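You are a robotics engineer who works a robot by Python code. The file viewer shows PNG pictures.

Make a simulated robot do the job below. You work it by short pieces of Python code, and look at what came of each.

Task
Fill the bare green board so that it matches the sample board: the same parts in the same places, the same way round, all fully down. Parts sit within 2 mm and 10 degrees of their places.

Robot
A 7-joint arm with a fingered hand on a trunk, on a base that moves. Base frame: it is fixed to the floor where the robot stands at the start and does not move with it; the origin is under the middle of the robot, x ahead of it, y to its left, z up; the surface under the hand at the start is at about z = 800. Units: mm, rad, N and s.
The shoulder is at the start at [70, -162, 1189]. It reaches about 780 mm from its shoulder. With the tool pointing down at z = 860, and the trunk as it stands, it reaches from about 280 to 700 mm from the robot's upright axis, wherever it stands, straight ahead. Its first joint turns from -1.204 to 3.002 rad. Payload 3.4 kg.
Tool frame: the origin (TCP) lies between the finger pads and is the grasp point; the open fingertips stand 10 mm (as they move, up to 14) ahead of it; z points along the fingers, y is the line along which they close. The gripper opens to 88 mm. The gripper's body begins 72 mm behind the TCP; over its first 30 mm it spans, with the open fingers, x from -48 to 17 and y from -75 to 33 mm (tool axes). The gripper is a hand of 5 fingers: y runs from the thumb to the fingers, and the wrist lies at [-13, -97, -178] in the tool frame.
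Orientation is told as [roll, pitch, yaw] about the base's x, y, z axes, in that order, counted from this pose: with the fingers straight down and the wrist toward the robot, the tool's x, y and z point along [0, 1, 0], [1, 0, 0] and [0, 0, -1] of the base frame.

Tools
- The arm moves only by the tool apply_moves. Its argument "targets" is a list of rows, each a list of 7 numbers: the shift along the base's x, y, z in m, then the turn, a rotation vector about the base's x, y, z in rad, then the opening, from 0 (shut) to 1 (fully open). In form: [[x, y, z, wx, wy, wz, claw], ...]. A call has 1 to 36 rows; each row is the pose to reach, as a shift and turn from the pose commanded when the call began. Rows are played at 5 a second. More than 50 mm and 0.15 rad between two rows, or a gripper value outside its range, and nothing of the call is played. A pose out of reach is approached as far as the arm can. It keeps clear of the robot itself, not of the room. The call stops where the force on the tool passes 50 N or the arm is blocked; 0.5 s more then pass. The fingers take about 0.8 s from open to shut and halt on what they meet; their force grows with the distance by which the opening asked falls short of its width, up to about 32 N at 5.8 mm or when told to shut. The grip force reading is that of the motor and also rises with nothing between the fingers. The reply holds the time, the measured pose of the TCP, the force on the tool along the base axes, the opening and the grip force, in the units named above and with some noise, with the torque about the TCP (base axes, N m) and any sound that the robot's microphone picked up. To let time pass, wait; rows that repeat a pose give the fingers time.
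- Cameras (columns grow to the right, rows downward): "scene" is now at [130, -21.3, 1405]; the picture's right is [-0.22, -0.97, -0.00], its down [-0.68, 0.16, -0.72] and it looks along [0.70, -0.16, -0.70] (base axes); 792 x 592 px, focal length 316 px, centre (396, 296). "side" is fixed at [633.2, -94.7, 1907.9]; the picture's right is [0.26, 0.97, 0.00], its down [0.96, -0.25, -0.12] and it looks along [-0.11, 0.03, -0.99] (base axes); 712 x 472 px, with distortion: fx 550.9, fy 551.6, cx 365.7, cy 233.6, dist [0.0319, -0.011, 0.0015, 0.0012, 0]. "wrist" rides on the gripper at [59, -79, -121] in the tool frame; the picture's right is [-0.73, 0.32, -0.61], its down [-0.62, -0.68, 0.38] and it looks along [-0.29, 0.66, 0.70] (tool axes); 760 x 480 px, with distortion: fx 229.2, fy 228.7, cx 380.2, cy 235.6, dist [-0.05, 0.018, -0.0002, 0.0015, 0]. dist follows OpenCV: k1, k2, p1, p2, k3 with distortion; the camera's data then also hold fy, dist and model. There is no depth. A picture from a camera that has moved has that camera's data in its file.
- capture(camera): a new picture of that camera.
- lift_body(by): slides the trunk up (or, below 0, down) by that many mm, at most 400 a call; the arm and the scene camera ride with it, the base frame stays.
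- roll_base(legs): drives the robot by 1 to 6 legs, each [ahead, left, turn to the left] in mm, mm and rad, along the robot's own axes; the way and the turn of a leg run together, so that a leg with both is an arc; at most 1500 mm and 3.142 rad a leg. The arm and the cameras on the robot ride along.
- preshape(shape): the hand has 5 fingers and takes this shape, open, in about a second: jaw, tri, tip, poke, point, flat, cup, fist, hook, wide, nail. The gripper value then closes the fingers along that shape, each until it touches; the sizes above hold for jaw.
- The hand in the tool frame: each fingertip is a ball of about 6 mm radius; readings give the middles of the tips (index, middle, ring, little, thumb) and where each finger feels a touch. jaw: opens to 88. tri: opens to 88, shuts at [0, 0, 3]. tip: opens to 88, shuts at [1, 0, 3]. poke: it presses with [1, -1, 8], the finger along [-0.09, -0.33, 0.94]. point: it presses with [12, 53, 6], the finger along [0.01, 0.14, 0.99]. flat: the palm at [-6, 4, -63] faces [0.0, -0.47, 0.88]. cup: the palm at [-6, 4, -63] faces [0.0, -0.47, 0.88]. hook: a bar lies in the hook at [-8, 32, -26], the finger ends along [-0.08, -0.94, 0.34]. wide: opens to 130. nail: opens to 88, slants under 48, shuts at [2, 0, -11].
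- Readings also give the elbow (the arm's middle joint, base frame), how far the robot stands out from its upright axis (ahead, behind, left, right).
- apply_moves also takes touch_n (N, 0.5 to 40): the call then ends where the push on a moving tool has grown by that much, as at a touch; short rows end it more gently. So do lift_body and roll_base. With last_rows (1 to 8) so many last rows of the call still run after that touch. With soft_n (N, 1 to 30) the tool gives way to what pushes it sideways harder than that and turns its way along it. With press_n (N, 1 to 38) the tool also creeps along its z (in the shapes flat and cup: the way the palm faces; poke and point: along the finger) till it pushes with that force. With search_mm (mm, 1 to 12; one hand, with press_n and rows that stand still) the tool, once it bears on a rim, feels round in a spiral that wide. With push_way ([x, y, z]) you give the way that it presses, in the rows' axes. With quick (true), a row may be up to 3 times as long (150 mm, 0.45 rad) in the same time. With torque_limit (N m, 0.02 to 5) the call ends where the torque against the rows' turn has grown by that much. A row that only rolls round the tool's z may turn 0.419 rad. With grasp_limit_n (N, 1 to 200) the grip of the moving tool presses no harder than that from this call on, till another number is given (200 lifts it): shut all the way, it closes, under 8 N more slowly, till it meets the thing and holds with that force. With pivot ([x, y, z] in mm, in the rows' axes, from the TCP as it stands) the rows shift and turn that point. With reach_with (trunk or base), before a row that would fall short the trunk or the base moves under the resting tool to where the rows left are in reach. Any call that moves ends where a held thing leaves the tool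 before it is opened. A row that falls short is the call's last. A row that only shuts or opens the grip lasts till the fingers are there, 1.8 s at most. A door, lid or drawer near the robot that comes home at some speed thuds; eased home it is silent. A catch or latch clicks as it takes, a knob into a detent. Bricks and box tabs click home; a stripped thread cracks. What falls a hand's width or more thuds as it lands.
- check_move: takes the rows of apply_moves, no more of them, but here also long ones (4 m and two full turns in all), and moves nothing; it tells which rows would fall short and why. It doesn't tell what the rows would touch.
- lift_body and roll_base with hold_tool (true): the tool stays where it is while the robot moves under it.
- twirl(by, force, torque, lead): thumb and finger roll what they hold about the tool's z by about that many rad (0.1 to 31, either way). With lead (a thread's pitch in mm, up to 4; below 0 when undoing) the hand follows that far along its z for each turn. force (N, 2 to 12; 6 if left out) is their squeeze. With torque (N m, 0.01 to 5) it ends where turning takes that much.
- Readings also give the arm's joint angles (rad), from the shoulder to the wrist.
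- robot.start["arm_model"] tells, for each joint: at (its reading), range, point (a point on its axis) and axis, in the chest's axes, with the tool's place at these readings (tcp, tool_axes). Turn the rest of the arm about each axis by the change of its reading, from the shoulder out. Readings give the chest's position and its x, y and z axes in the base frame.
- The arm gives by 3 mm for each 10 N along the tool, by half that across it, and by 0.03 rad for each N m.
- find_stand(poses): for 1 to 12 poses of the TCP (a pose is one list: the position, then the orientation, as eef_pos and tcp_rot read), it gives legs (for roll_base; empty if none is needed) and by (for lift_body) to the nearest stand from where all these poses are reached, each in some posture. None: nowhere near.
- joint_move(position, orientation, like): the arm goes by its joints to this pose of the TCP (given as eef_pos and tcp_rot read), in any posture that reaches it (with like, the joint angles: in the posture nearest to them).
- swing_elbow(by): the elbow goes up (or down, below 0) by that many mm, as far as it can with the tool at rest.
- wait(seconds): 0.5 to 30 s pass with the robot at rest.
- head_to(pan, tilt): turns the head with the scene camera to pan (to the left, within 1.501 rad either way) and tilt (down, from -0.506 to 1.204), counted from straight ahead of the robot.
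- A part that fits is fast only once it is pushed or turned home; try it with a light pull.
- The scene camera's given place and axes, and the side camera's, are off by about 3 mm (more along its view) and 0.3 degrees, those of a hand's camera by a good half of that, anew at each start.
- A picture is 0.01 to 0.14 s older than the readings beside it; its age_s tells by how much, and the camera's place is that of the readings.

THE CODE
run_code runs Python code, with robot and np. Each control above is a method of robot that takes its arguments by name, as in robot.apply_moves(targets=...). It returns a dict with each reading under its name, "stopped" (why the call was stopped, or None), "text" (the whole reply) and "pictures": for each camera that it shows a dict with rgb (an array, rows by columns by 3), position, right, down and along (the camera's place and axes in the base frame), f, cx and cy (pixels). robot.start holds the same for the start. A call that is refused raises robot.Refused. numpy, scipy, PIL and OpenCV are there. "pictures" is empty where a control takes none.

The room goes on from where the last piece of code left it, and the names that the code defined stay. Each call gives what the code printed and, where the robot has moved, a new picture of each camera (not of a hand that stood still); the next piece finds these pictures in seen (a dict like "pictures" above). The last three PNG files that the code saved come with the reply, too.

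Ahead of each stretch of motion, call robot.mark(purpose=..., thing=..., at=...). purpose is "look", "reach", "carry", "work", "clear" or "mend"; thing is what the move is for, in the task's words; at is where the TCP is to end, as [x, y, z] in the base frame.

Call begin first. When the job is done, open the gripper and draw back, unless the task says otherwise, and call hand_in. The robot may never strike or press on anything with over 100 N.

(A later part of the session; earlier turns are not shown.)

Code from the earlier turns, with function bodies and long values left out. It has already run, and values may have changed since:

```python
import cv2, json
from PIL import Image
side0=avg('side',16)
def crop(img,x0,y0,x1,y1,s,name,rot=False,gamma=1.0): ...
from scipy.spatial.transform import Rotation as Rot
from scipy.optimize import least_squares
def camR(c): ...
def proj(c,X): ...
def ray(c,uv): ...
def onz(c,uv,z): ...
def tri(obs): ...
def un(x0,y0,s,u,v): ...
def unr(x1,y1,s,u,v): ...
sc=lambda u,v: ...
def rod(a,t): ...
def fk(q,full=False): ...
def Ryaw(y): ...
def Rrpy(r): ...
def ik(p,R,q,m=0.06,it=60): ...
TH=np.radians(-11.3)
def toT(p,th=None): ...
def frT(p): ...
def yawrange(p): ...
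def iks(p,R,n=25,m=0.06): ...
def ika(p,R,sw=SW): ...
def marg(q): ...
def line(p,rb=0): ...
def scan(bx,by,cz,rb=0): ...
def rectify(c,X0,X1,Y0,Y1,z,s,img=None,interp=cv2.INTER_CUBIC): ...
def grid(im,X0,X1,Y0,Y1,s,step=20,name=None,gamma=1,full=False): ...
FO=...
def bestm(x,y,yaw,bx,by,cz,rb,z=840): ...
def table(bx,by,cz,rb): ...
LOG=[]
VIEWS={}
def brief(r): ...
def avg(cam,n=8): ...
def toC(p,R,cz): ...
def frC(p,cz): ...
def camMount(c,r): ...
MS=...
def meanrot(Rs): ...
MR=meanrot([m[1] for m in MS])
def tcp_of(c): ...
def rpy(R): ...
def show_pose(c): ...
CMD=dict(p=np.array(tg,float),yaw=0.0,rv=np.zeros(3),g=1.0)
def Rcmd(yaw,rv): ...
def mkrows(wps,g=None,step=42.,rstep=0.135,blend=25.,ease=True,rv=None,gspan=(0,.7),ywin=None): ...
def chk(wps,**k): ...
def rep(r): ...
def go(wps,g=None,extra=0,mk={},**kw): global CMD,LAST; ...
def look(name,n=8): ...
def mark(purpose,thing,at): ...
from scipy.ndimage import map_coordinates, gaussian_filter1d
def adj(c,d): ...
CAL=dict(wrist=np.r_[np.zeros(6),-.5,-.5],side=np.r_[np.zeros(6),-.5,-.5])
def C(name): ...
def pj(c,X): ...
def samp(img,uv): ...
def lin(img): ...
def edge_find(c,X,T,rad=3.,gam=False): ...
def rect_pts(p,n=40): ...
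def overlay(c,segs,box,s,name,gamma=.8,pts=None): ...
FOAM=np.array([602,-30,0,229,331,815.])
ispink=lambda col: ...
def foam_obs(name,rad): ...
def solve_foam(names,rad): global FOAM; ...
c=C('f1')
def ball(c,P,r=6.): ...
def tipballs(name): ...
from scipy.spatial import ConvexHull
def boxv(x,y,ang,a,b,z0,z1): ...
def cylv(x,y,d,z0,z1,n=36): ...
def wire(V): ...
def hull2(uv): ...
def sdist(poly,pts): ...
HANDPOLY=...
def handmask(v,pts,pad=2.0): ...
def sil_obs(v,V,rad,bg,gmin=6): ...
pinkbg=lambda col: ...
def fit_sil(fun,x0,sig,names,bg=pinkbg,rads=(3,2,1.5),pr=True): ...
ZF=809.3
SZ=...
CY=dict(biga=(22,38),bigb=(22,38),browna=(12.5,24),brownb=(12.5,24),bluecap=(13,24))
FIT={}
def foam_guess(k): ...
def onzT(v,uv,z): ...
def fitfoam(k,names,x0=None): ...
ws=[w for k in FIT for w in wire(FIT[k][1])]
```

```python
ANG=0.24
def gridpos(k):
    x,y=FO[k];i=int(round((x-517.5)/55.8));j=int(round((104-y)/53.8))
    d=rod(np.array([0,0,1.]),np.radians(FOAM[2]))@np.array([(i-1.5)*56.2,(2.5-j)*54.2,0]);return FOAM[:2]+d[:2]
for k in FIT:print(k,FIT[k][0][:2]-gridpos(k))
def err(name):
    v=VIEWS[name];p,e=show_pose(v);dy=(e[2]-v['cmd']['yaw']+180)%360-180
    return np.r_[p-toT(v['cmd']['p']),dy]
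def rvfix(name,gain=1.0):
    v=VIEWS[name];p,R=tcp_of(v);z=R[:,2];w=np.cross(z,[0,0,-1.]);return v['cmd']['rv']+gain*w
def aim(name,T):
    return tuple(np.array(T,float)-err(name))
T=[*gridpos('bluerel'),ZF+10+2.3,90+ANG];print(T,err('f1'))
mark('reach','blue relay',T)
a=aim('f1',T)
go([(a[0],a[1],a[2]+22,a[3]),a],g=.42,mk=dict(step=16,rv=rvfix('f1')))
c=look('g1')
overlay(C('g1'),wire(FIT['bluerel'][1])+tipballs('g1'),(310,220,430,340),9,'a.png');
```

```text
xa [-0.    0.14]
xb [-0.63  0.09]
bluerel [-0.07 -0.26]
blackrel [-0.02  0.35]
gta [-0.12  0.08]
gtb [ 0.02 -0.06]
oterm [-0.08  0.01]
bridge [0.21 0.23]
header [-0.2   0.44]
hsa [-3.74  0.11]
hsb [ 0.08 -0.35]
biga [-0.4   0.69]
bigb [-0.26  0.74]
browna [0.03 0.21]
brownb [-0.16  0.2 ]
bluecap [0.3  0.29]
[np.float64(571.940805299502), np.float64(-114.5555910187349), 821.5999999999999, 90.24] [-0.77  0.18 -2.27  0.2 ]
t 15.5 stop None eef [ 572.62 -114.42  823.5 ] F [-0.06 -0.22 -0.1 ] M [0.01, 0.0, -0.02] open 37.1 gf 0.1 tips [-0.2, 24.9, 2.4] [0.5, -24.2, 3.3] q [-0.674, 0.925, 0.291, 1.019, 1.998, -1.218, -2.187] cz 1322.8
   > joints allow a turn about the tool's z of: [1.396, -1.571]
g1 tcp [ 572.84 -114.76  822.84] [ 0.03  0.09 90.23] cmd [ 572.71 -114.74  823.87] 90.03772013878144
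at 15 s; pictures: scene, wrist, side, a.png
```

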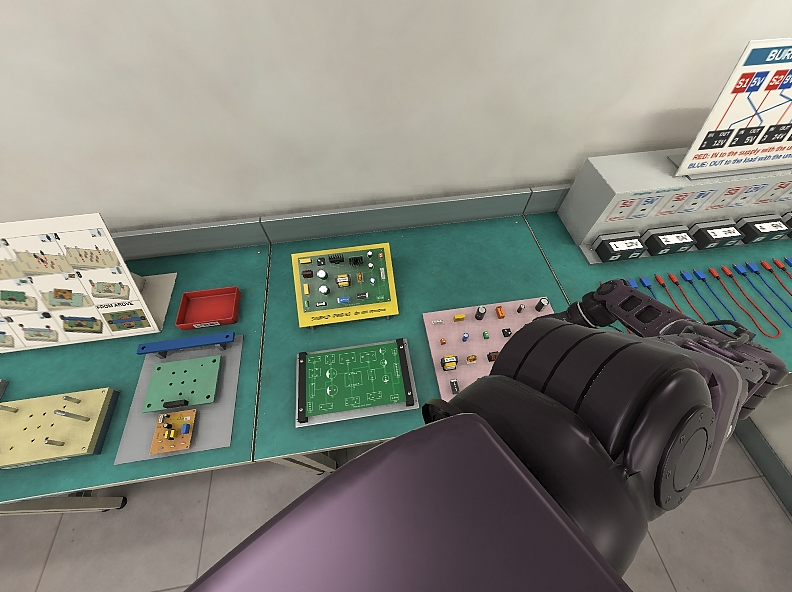

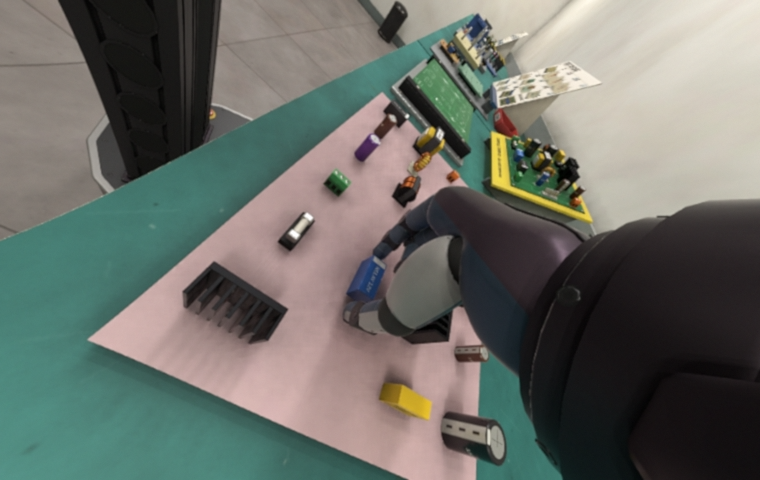

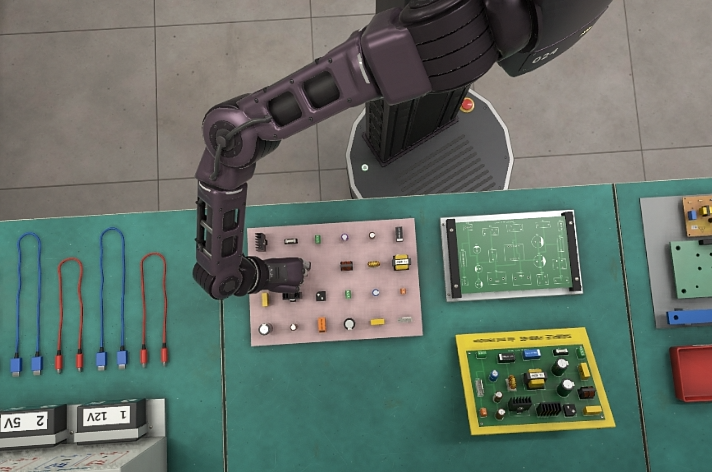

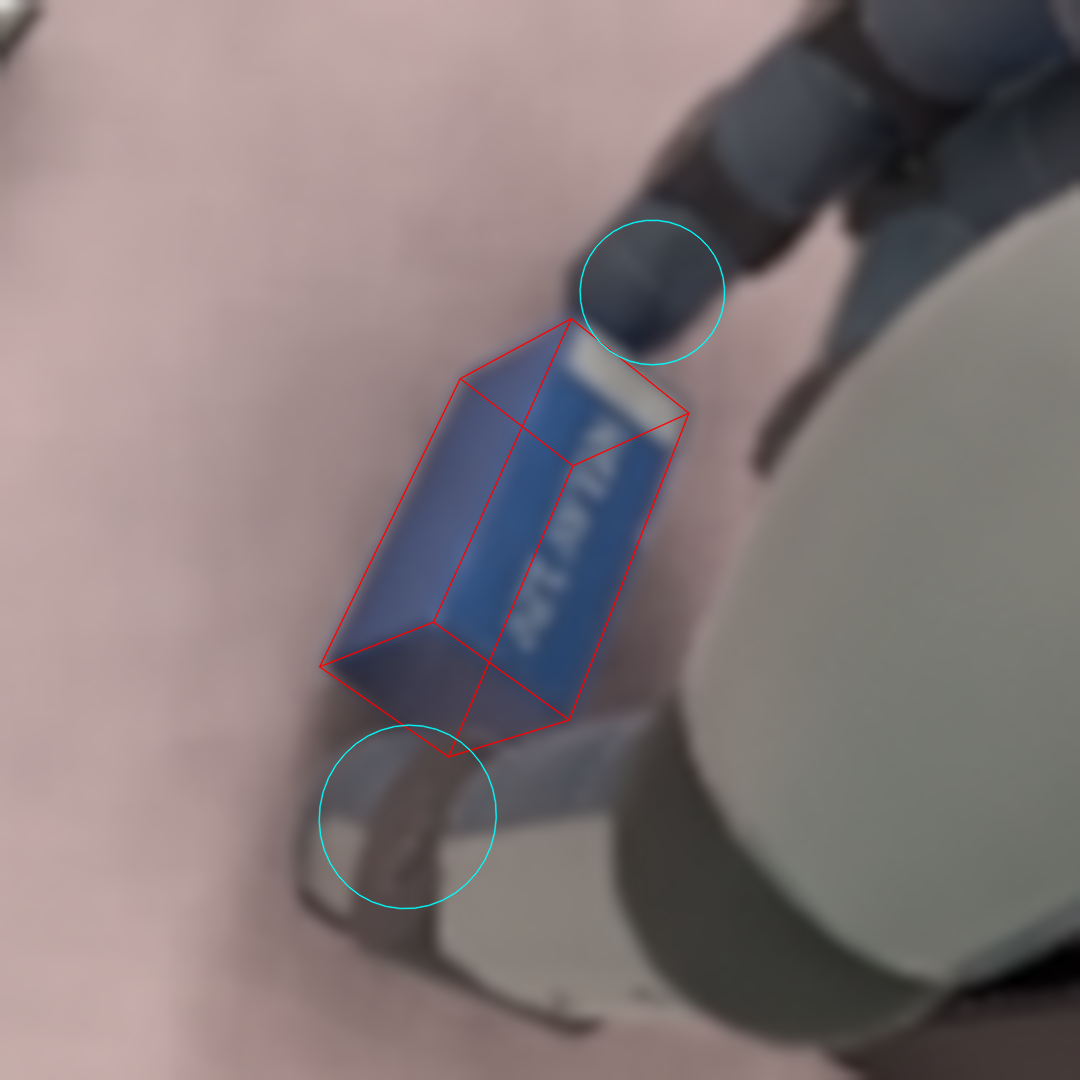

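```python
a=toT(CMD['p']);a[0]-=0.7
go([(*a,CMD['yaw'])],g=0.0,extra=3,grasp_limit_n=15)
c=look('h1')
x=fit_sil(lambda x:boxv(x[0],x[1],x[2],12.6,28,x[3],x[3]+15.5),[571.9,-114.8,.3,ZF],[3,3,5,.1],['h1']);print(x)
x2=fit_sil(lambda x:boxv(x[0],x[1],x[2],12.6,28,x[3],x[3]+15.5),[571.9,-114.8,.3,ZF],[3,3,5,.1],['g1']);print(x2)
overlay(C('h1'),wire(FIT['bluerel'][1])+tipballs('h1'),(310,220,430,340),9,'a.png');
```

```text
t 17.2 stop None eef [ 573.84 -115.91  822.3 ] F [0.18 0.14 0.6 ] M [0.03, -0.04, 0.02] open 22.0 gf 15.3 tips [0.0, 18.2, 4.1] [0.2, -17.7, 2.9] q [-0.67, 0.925, 0.29, 1.016, 1.997, -1.218, -2.189] cz 1322.8
   > mean force: [-0.14, 0.31, -0.17]
   > touch: [[-0.1, 15.3, 3.1], -, -, -, [-0.2, -14.6, 2.5]]
   > joints allow a turn about the tool's z of: [1.396, -1.571]
h1 tcp [ 571.44 -114.2   824.  ] [ 0.07  0.17 90.35] cmd [ 572.01 -114.74  823.87] 90.03772013878144
    h1:72/0.13
[ 571.53 -111.57    0.99  809.33]
    g1:76/0.13
[ 572.02 -114.71    0.89  809.29]
at 17 s; pictures: scene, wrist, side, a.png
```

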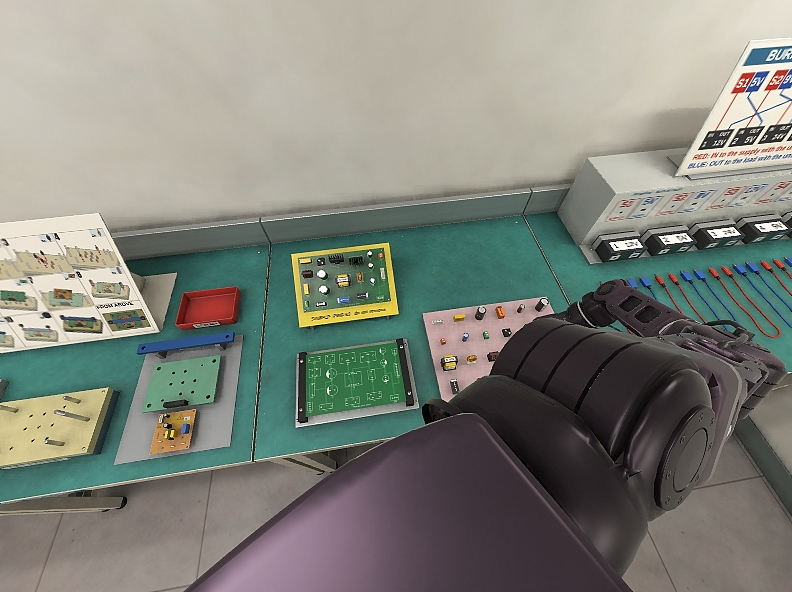

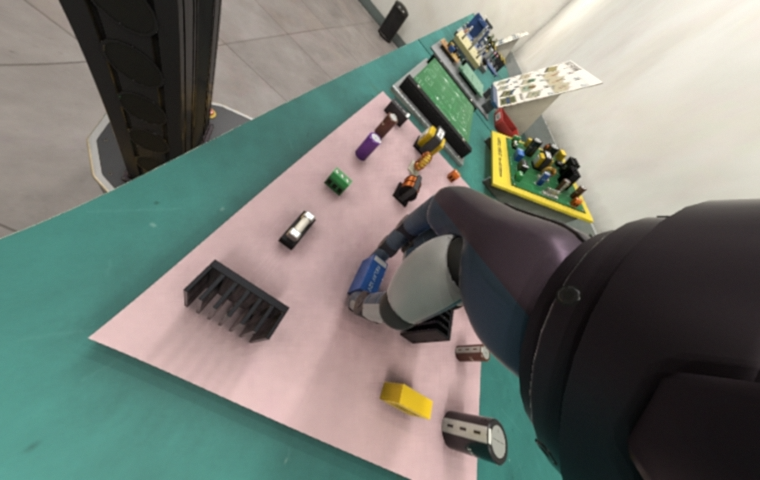

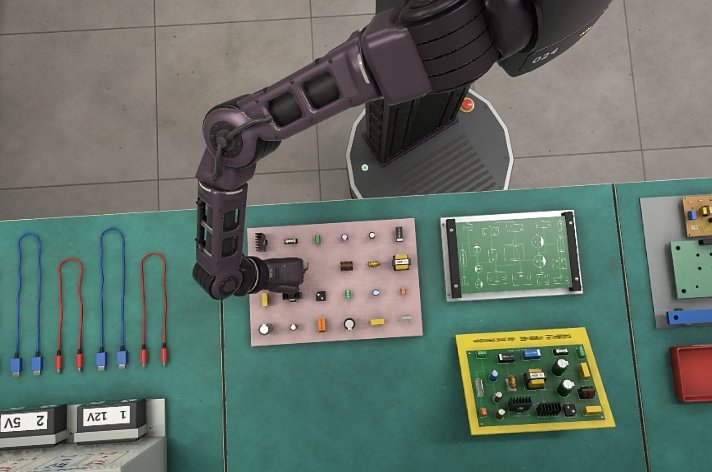

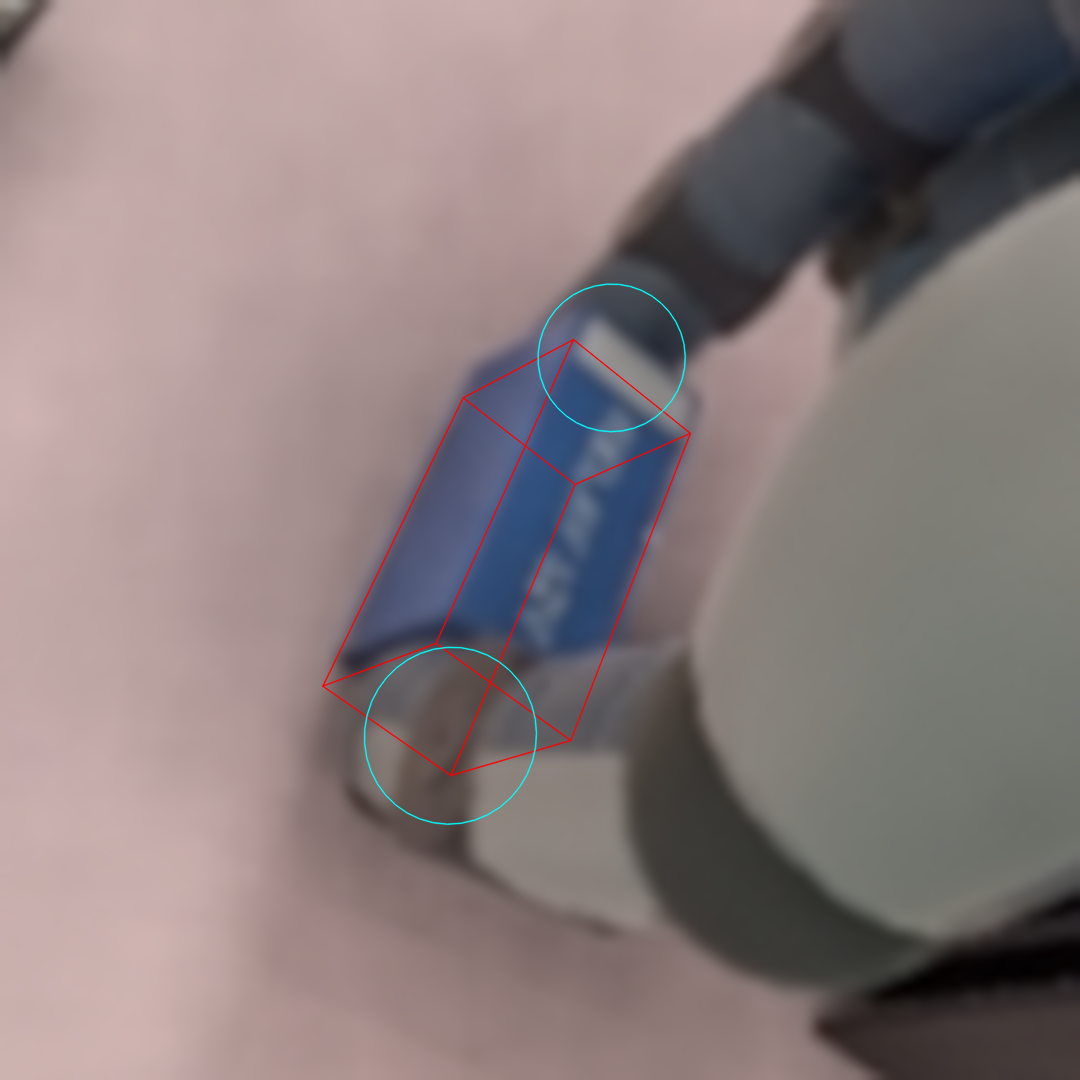

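```python
def Cd(name,d): return adj(C(name),np.r_[d,0,0])
def resect_foam(name,parts,rad=3):
    i,uv,n=foam_obs(name,rad);X,T=rect_pts(FOAM)
    obs=[(FIT[k][1],sil_obs(name,FIT[k][1],rad,pinkbg)) for k in parts];obs=[o for o in obs if len(o[1])>5]
    def res(d):
        c=Cd(name,d);return np.concatenate([((pj(c,X[i])-uv)*n).sum(1)/.3]+[sdist(hull2(pj(c,V)),p)/.6 for V,p in obs]+[d/[3,3,3,.5,.5,.5]])
    s=least_squares(res,np.zeros(6),loss='soft_l1');c=Cd(name,s.x)
    print(name,s.x,'world shift',toT(c['position']-C(name)['position']),'at tcp',toT(c['position']-C(name)['position']+(camR(c).T-camR(C(name)).T)@(camR(C(name))@(tcp_of(VIEWS[name])[0]-C(name)['position']))),len(i))
for nme in('f1','g1','h1'):resect_foam(nme,['gtb','blackrel','browna','brownb','xb','oterm'])
for m in MS:print(m[0],np.degrees(Rot.from_matrix(m[1]@MR.T).as_rotvec()))
for r_ in LOG:
    print(show_pose(r_['pictures']['wrist'])[0] if 'wrist' in r_['pictures'] else None,toT(r_['eef_pos']),list(r_['pictures']))
for nme,r_ in zip(('f1','g1','h1'),LOG):
    t,Rt=fk(np.array(r_['joint angles']));print(nme,toT(np.array(r_['chest axes']).T@t+r_['chest position']),toT(frC(t,1323)))
```

```text
f1 [ 0.25  0.09 -0.06 -0.02  0.03 -0.07] world shift [ 0.22 -0.02  0.16] at tcp [ 0.1  -0.    0.11] 100
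g1 [ 0.37 -0.05 -0.68 -0.06  0.08 -0.16] world shift [ 0.04 -0.3   0.71] at tcp [-0.27 -0.26  0.59] 93
h1 [-0.44  1.99  0.65  0.05 -0.04 -0.21] world shift [ 1.12 -1.07 -1.47] at tcp [ 1.18 -1.15 -1.5 ] 59
[  58.72  -79.5  -121.24] [-0.11 -0.06 -0.  ]
[  58.9   -78.78 -119.94] [ 0.03 -0.04  0.06]
[  59.02  -78.7  -119.94] [ 0.05 -0.03  0.08]
[  59.04  -78.05 -120.52] [-0.03  0.05 -0.1 ]
[  61.07  -77.53 -120.12] [ 0.07  0.08 -0.03]
None [ 571.68 -110.73  866.5 ] []
None [ 572.62 -114.42  823.5 ] []
None [ 573.84 -115.91  822.3 ] []
f1 [ 570.23 -109.59  867.59] [ 570.99 -108.61  868.83]
g1 [ 569.83 -114.12  824.58] [ 570.43 -113.3   826.  ]
h1 [ 570.71 -114.2   824.43] [ 571.45 -113.35  825.8 ]
at 17 s; pictures: none, as the robot has not moved
```

```python
def RAW(name):
    v=VIEWS[name] if isinstance(name,str) else name
    return adj(v,np.r_[v['d'],0,0]) if 'd' in v else v
def C(name):
    v=RAW(name);return adj(v,CAL['side' if v['f']>500 else 'wrist'])
def Cd(name,d):
    v=dict(VIEWS[name]);v['d']=d;return C(v)
def TCP(name):
    p,R=tcp_of(RAW(name));return toT(p),rod(np.array([0,0,1.]),-TH)@R
def tipballs(name):
    p,R=TCP(name);return [(ball(C(name),p+R@t),(0,255,255)) for t in VIEWS[name]['tips'][[0,4]]]
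def resect_foam(name,parts,rads=(3,1.5)):
  for rad in rads:
    i,uv,n=foam_obs(name,rad);X,T=rect_pts(FOAM)
    obs=[(FIT[k][1],sil_obs(name,FIT[k][1],rad,pinkbg)) for k in parts];obs=[o for o in obs if len(o[1])>5]
    def res(d):
        c=Cd(name,d);return np.concatenate([((pj(c,X[i])-uv)*n).sum(1)/.4]+[sdist(hull2(pj(c,V)),p)/1. for V,p in obs]+[d/[.8,.8,.8,.1,.1,.1]])
    VIEWS[name]['d']=least_squares(res,np.zeros(6),loss='soft_l1').x
  print(name,'d',VIEWS[name]['d'],'tcp',TCP(name)[0],'edges',[int((i//40==j).sum()) for j in range(4)])
for nme in('f1','g1','h1'):resect_foam(nme,['gtb','blackrel','browna','brownb','xb','oterm'])
for nme in('g1','h1'):
    x=fit_sil(lambda x:boxv(x[0],x[1],x[2],12.6,28,x[3],x[3]+15.5),[571.9,-114.8,.3,ZF],[3,3,5,.1],[nme]);p,R=TCP(nme);print(x,R.T@(np.array([x[0],x[1],x[3]])-p))
a=toT(CMD['p'])
chk([(a[0],a[1],880,90),(516,331,880,90),(516,331,852,90)],mk=None) if 0 else chk([(a[0],a[1],885,90),(516,331,885,90),(516,331,855,90)])
```

```text
f1 d [ 0.13  0.09 -0.07 -0.02  0.   -0.06] tcp [ 572.29 -110.84  865.82] edges [40, 33, 13, 16]
g1 d [ 0.15 -0.07 -0.67 -0.05  0.03 -0.13] tcp [ 572.53 -115.05  823.38] edges [40, 27, 7, 17]
h1 d [-0.41  2.14  0.48  0.03 -0.02 -0.19] tcp [ 572.64 -115.55  822.56] edges [40, 28, 7, 17]
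    g1:77/0.15
[ 571.91 -114.61    0.67  809.3 ] [ 0.58  0.45 14.08]
    h1:75/0.10
[ 572.13 -114.15    1.05  809.3 ] [ 0.47  1.43 13.26]
15 rows: every row is in reach
at 17 s; pictures: scene, wrist, side
```

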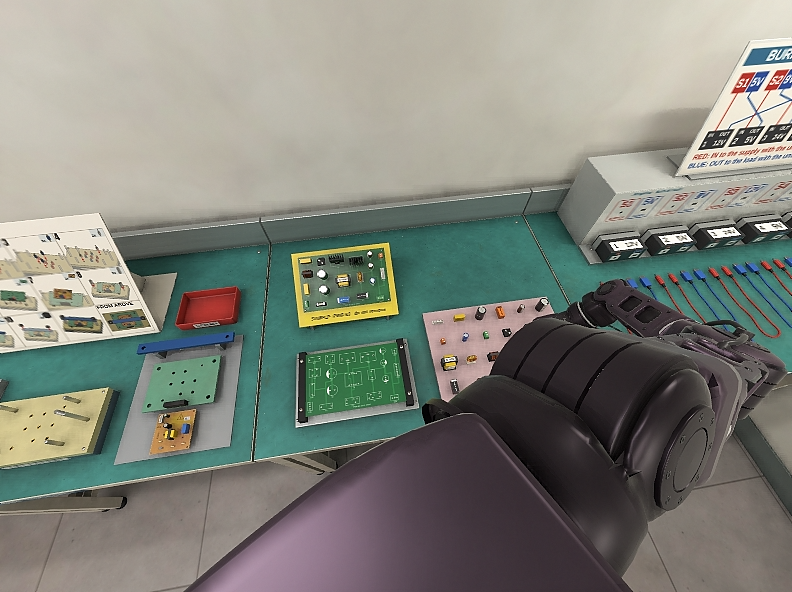

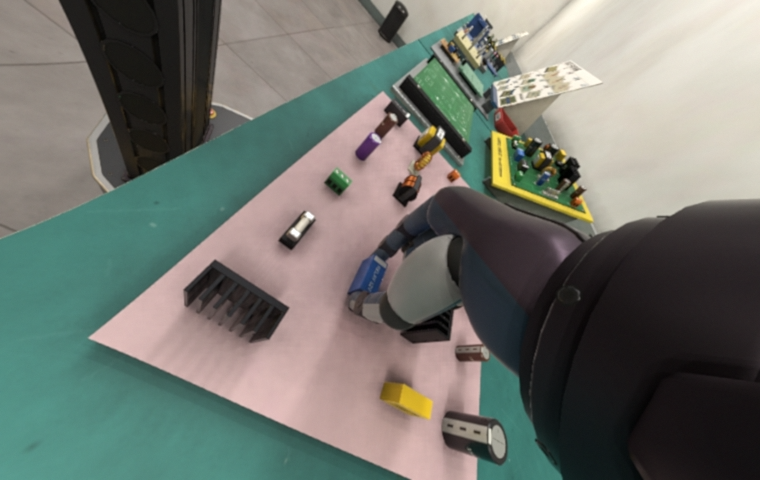

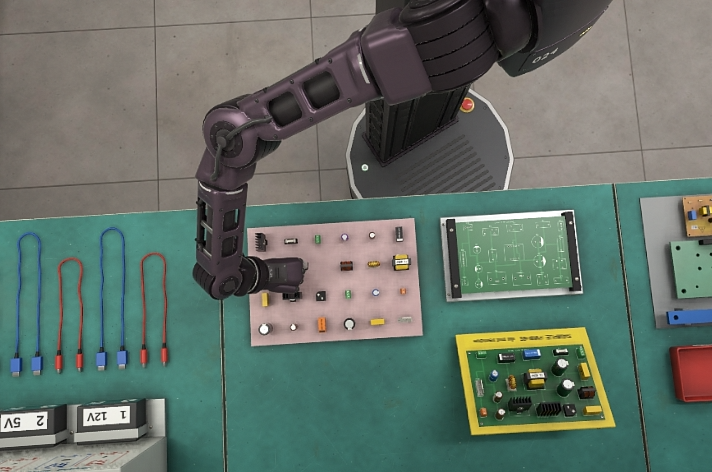

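```python
def gray(im):return im[...,0]*.6+im[...,2]*.4
def hp(g,s):return g-cv2.GaussianBlur(g,(0,0),s)
for z in np.arange(814,826,1.):
    a=hp(cv2.GaussianBlur(gray(rectify(C('side'),560,632,222,400,z,2)),(0,0),1.5),8);b=hp(cv2.GaussianBlur(gray(rectify(C('w1'),560,632,222,400,z,2)),(0,0),2.5),8)
    m=cv2.matchTemplate(a,b[12:-12,12:-12],cv2.TM_CCOEFF_NORMED);_,mx,_,loc=cv2.minMaxLoc(m);print(z,round(float(m[12,12]),2),round(mx,2),(np.array(loc)-12)/2)
grid(rectify(C('w1'),480,660,180,450,819,5),480,660,180,450,5,name='a.png')
grid(rectify(C('side'),480,660,180,450,819,5),480,660,180,450,5,name='b.png');
```

```text
814.0 0.16 0.36 [ 2.5 -0.5]
815.0 0.2 0.36 [ 2.  -0.5]
816.0 0.23 0.36 [ 2.  -0.5]
817.0 0.27 0.36 [ 1.5 -0.5]
818.0 0.3 0.36 [ 1.  -0.5]
819.0 0.33 0.36 [1. 0.]
820.0 0.35 0.36 [0.5 0. ]
821.0 0.36 0.36 [0.5 0. ]
822.0 0.36 0.36 [0. 0.]
823.0 0.35 0.36 [-0.5  0. ]
824.0 0.33 0.35 [-0.5  0. ]
825.0 0.31 0.35 [-1.  0.]
at 17 s; pictures: a.png, b.png
```

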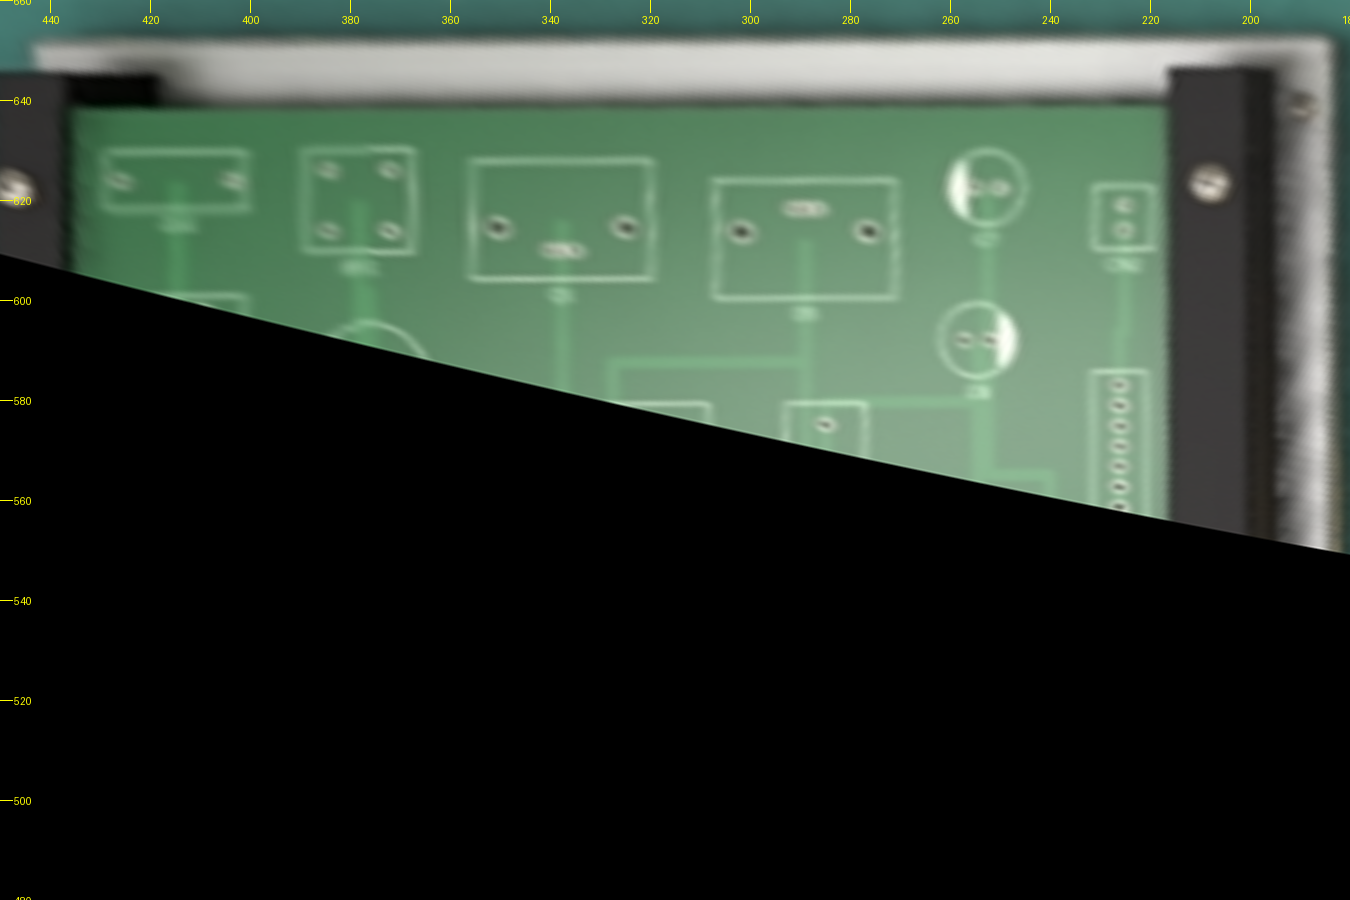

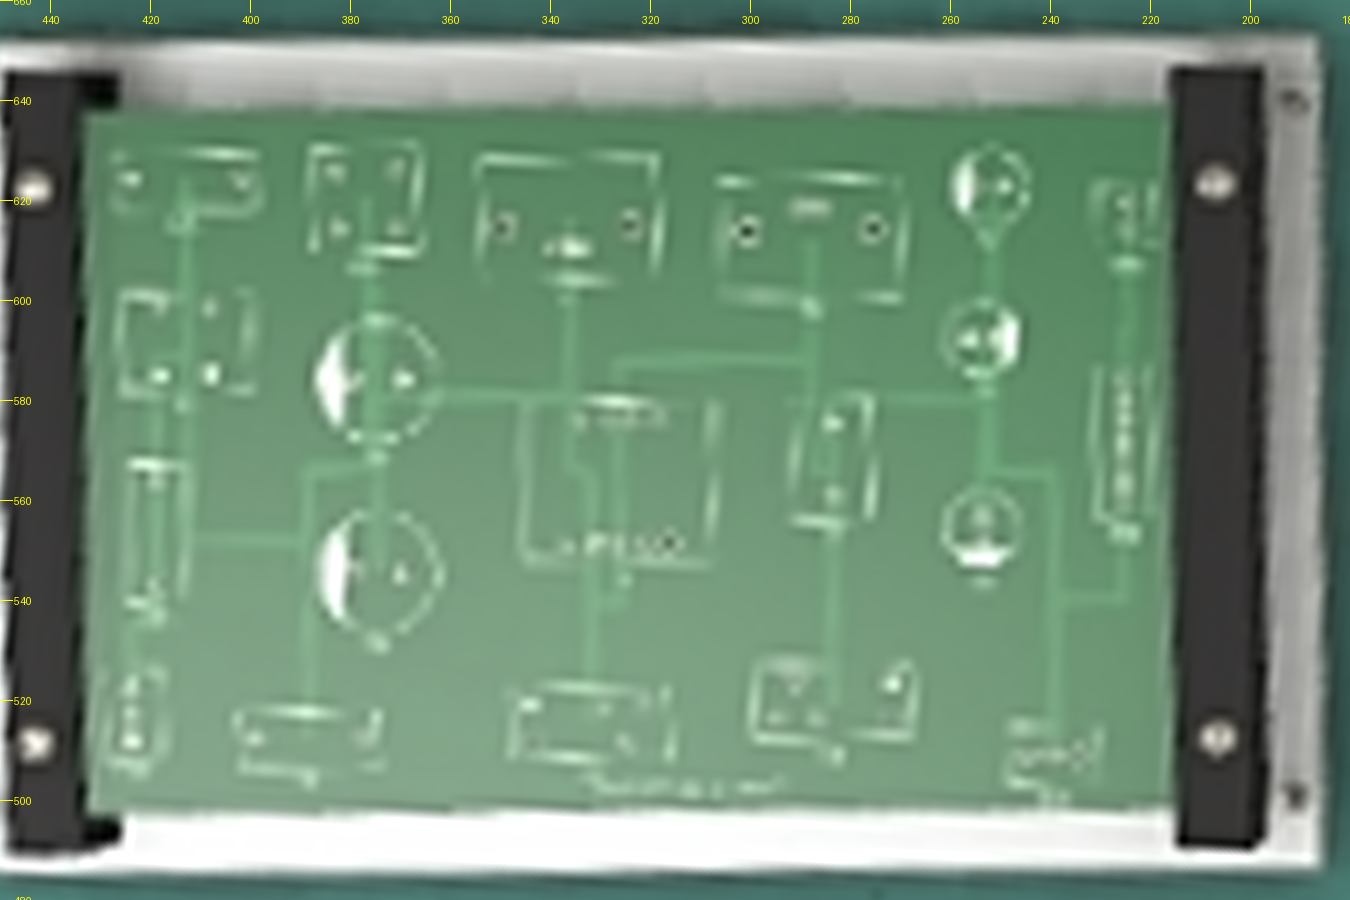

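```python
ZB=821.5
a=toT(CMD['p']);T=(515.8,329.5,855,90)
mark('carry','blue relay',(515.8,329.5,835))
go([(a[0],a[1],885,CMD['yaw']),(T[0],T[1],885,90),T],mk=dict(blend=28))
c=look('b1')
def big(name,fn='a.png',box=(0,0,520,480),s=3,segs=[],gamma=.85):overlay(C(name),segs,box,s,fn,gamma)
big('b1')
overlay(C('b1'),tipballs('b1'),(310,220,430,340),9,'b.png');
```

```text
t 20.7 stop None eef [518.55 330.21 855.2 ] F [ 0.08 -0.39 -0.2 ] M [0.0, -0.04, 0.0] open 22.2 gf 14.7 tips [0.0, 18.2, 4.1] [0.2, -17.7, 2.9] q [-0.222, 0.415, -0.356, 2.023, 0.677, -1.127, -0.661] cz 1323.6
   > touch: [[0.5, 13.7, 3.4], -, -, -, [0.7, -13.6, 3.5]]
   > joints allow a turn about the tool's z of: [0.698, -4.014]
b1 tcp [518.33 328.92 853.69] [ 0.13  0.2  90.19] cmd [515.8 329.5 855. ] 90.0
at 21 s; pictures: scene, wrist, side, a.png, b.png
```

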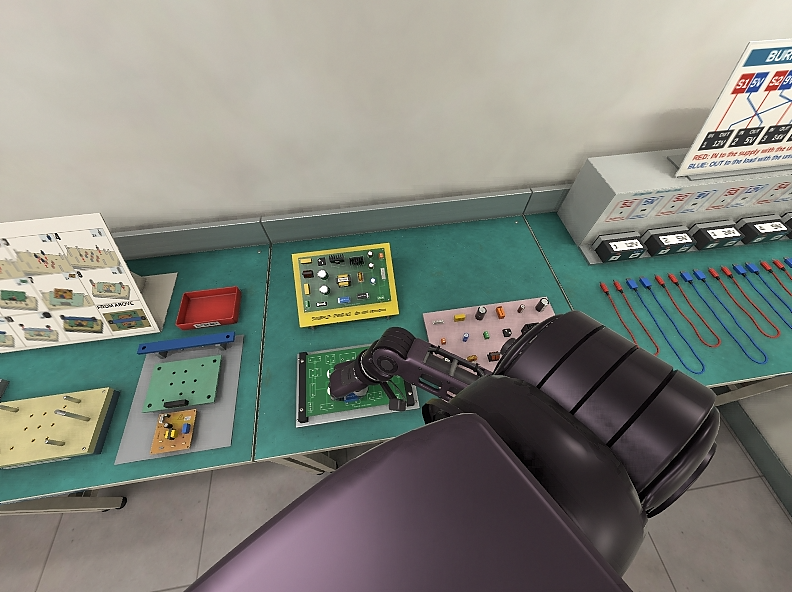

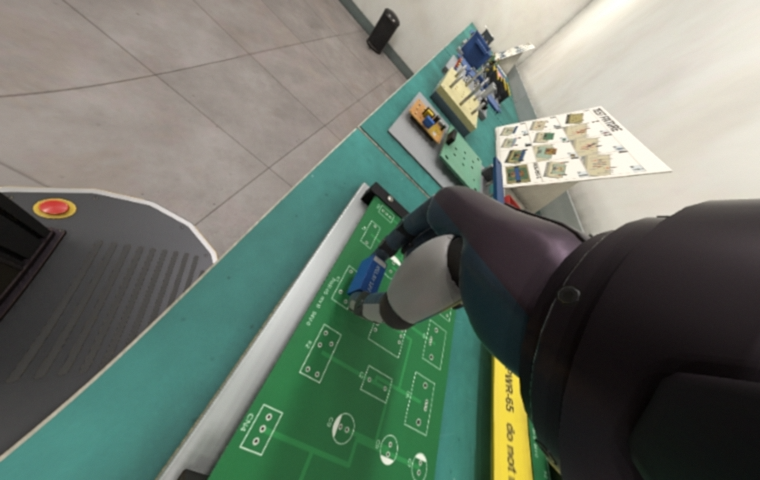

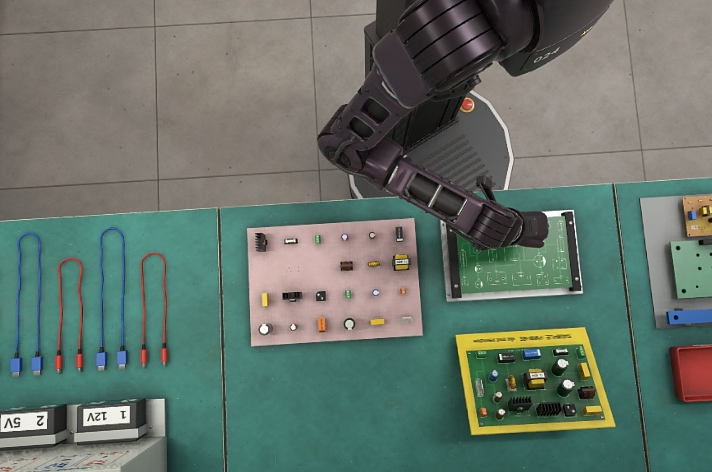

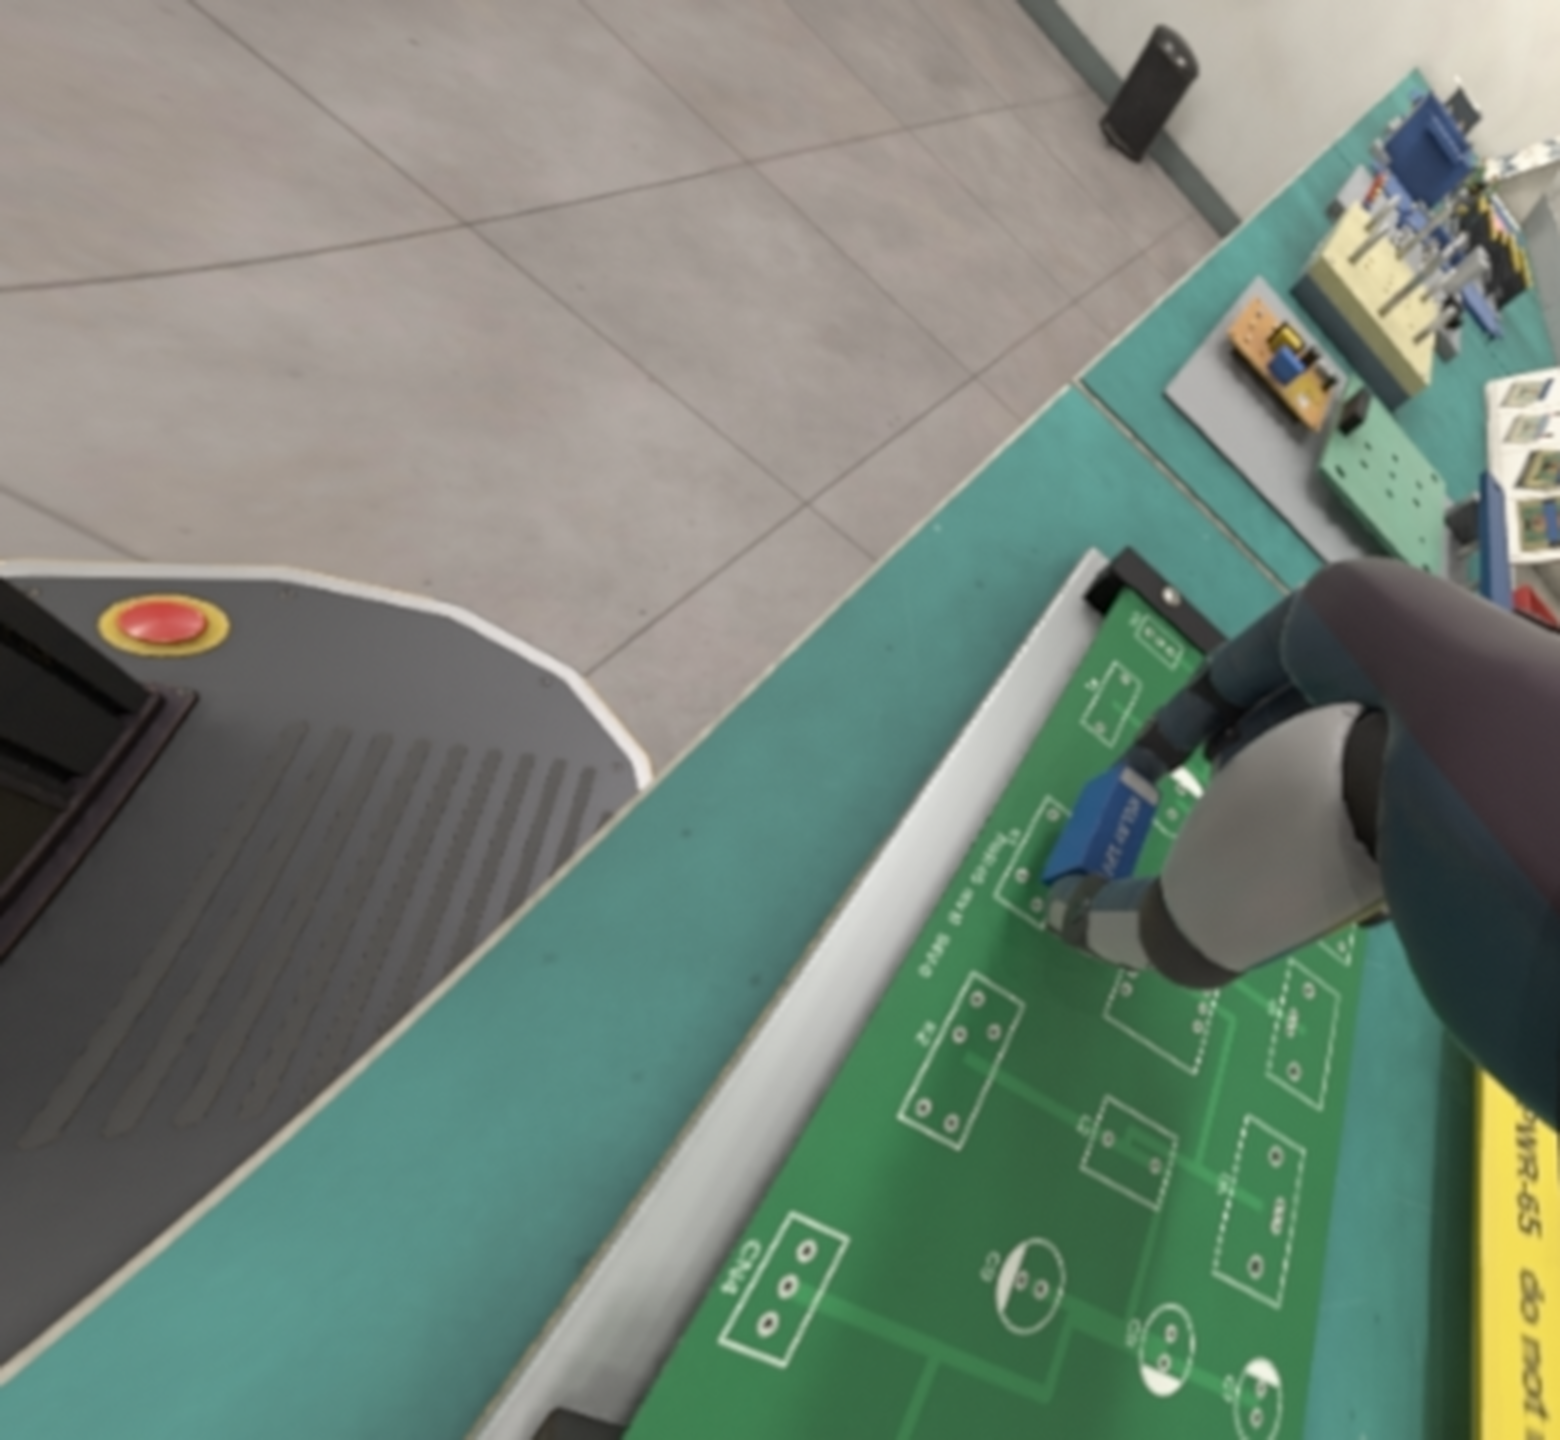

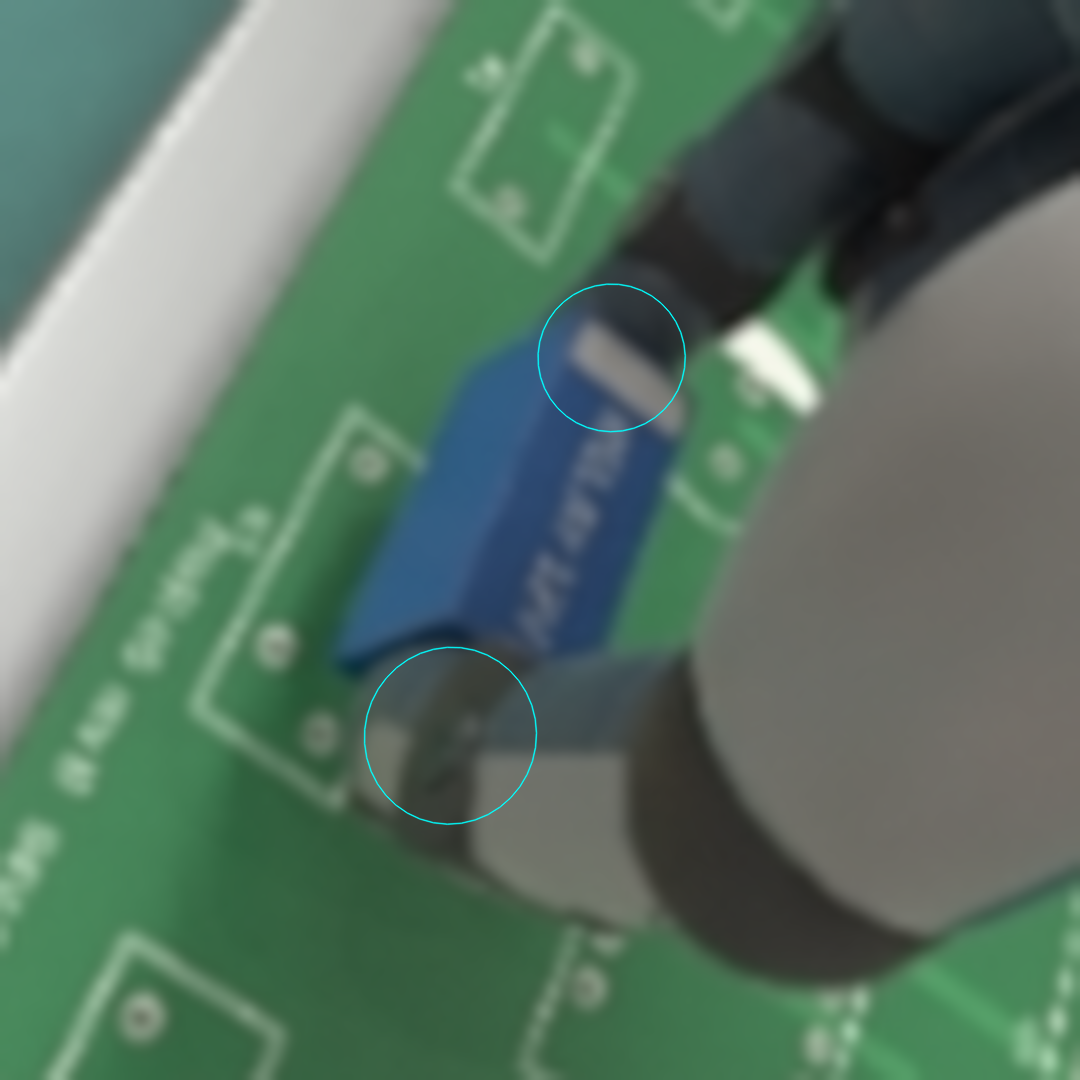

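```python
grid(rectify(C('b1'),490,645,210,440,ZB,6.5),490,645,210,440,6.5,10,name='a.png')
grid(rectify(C('w1'),540,645,210,440,ZB,6.5),540,645,210,440,6.5,10,name='b.png');
```

```text
at 21 s; pictures: a.png, b.png
```

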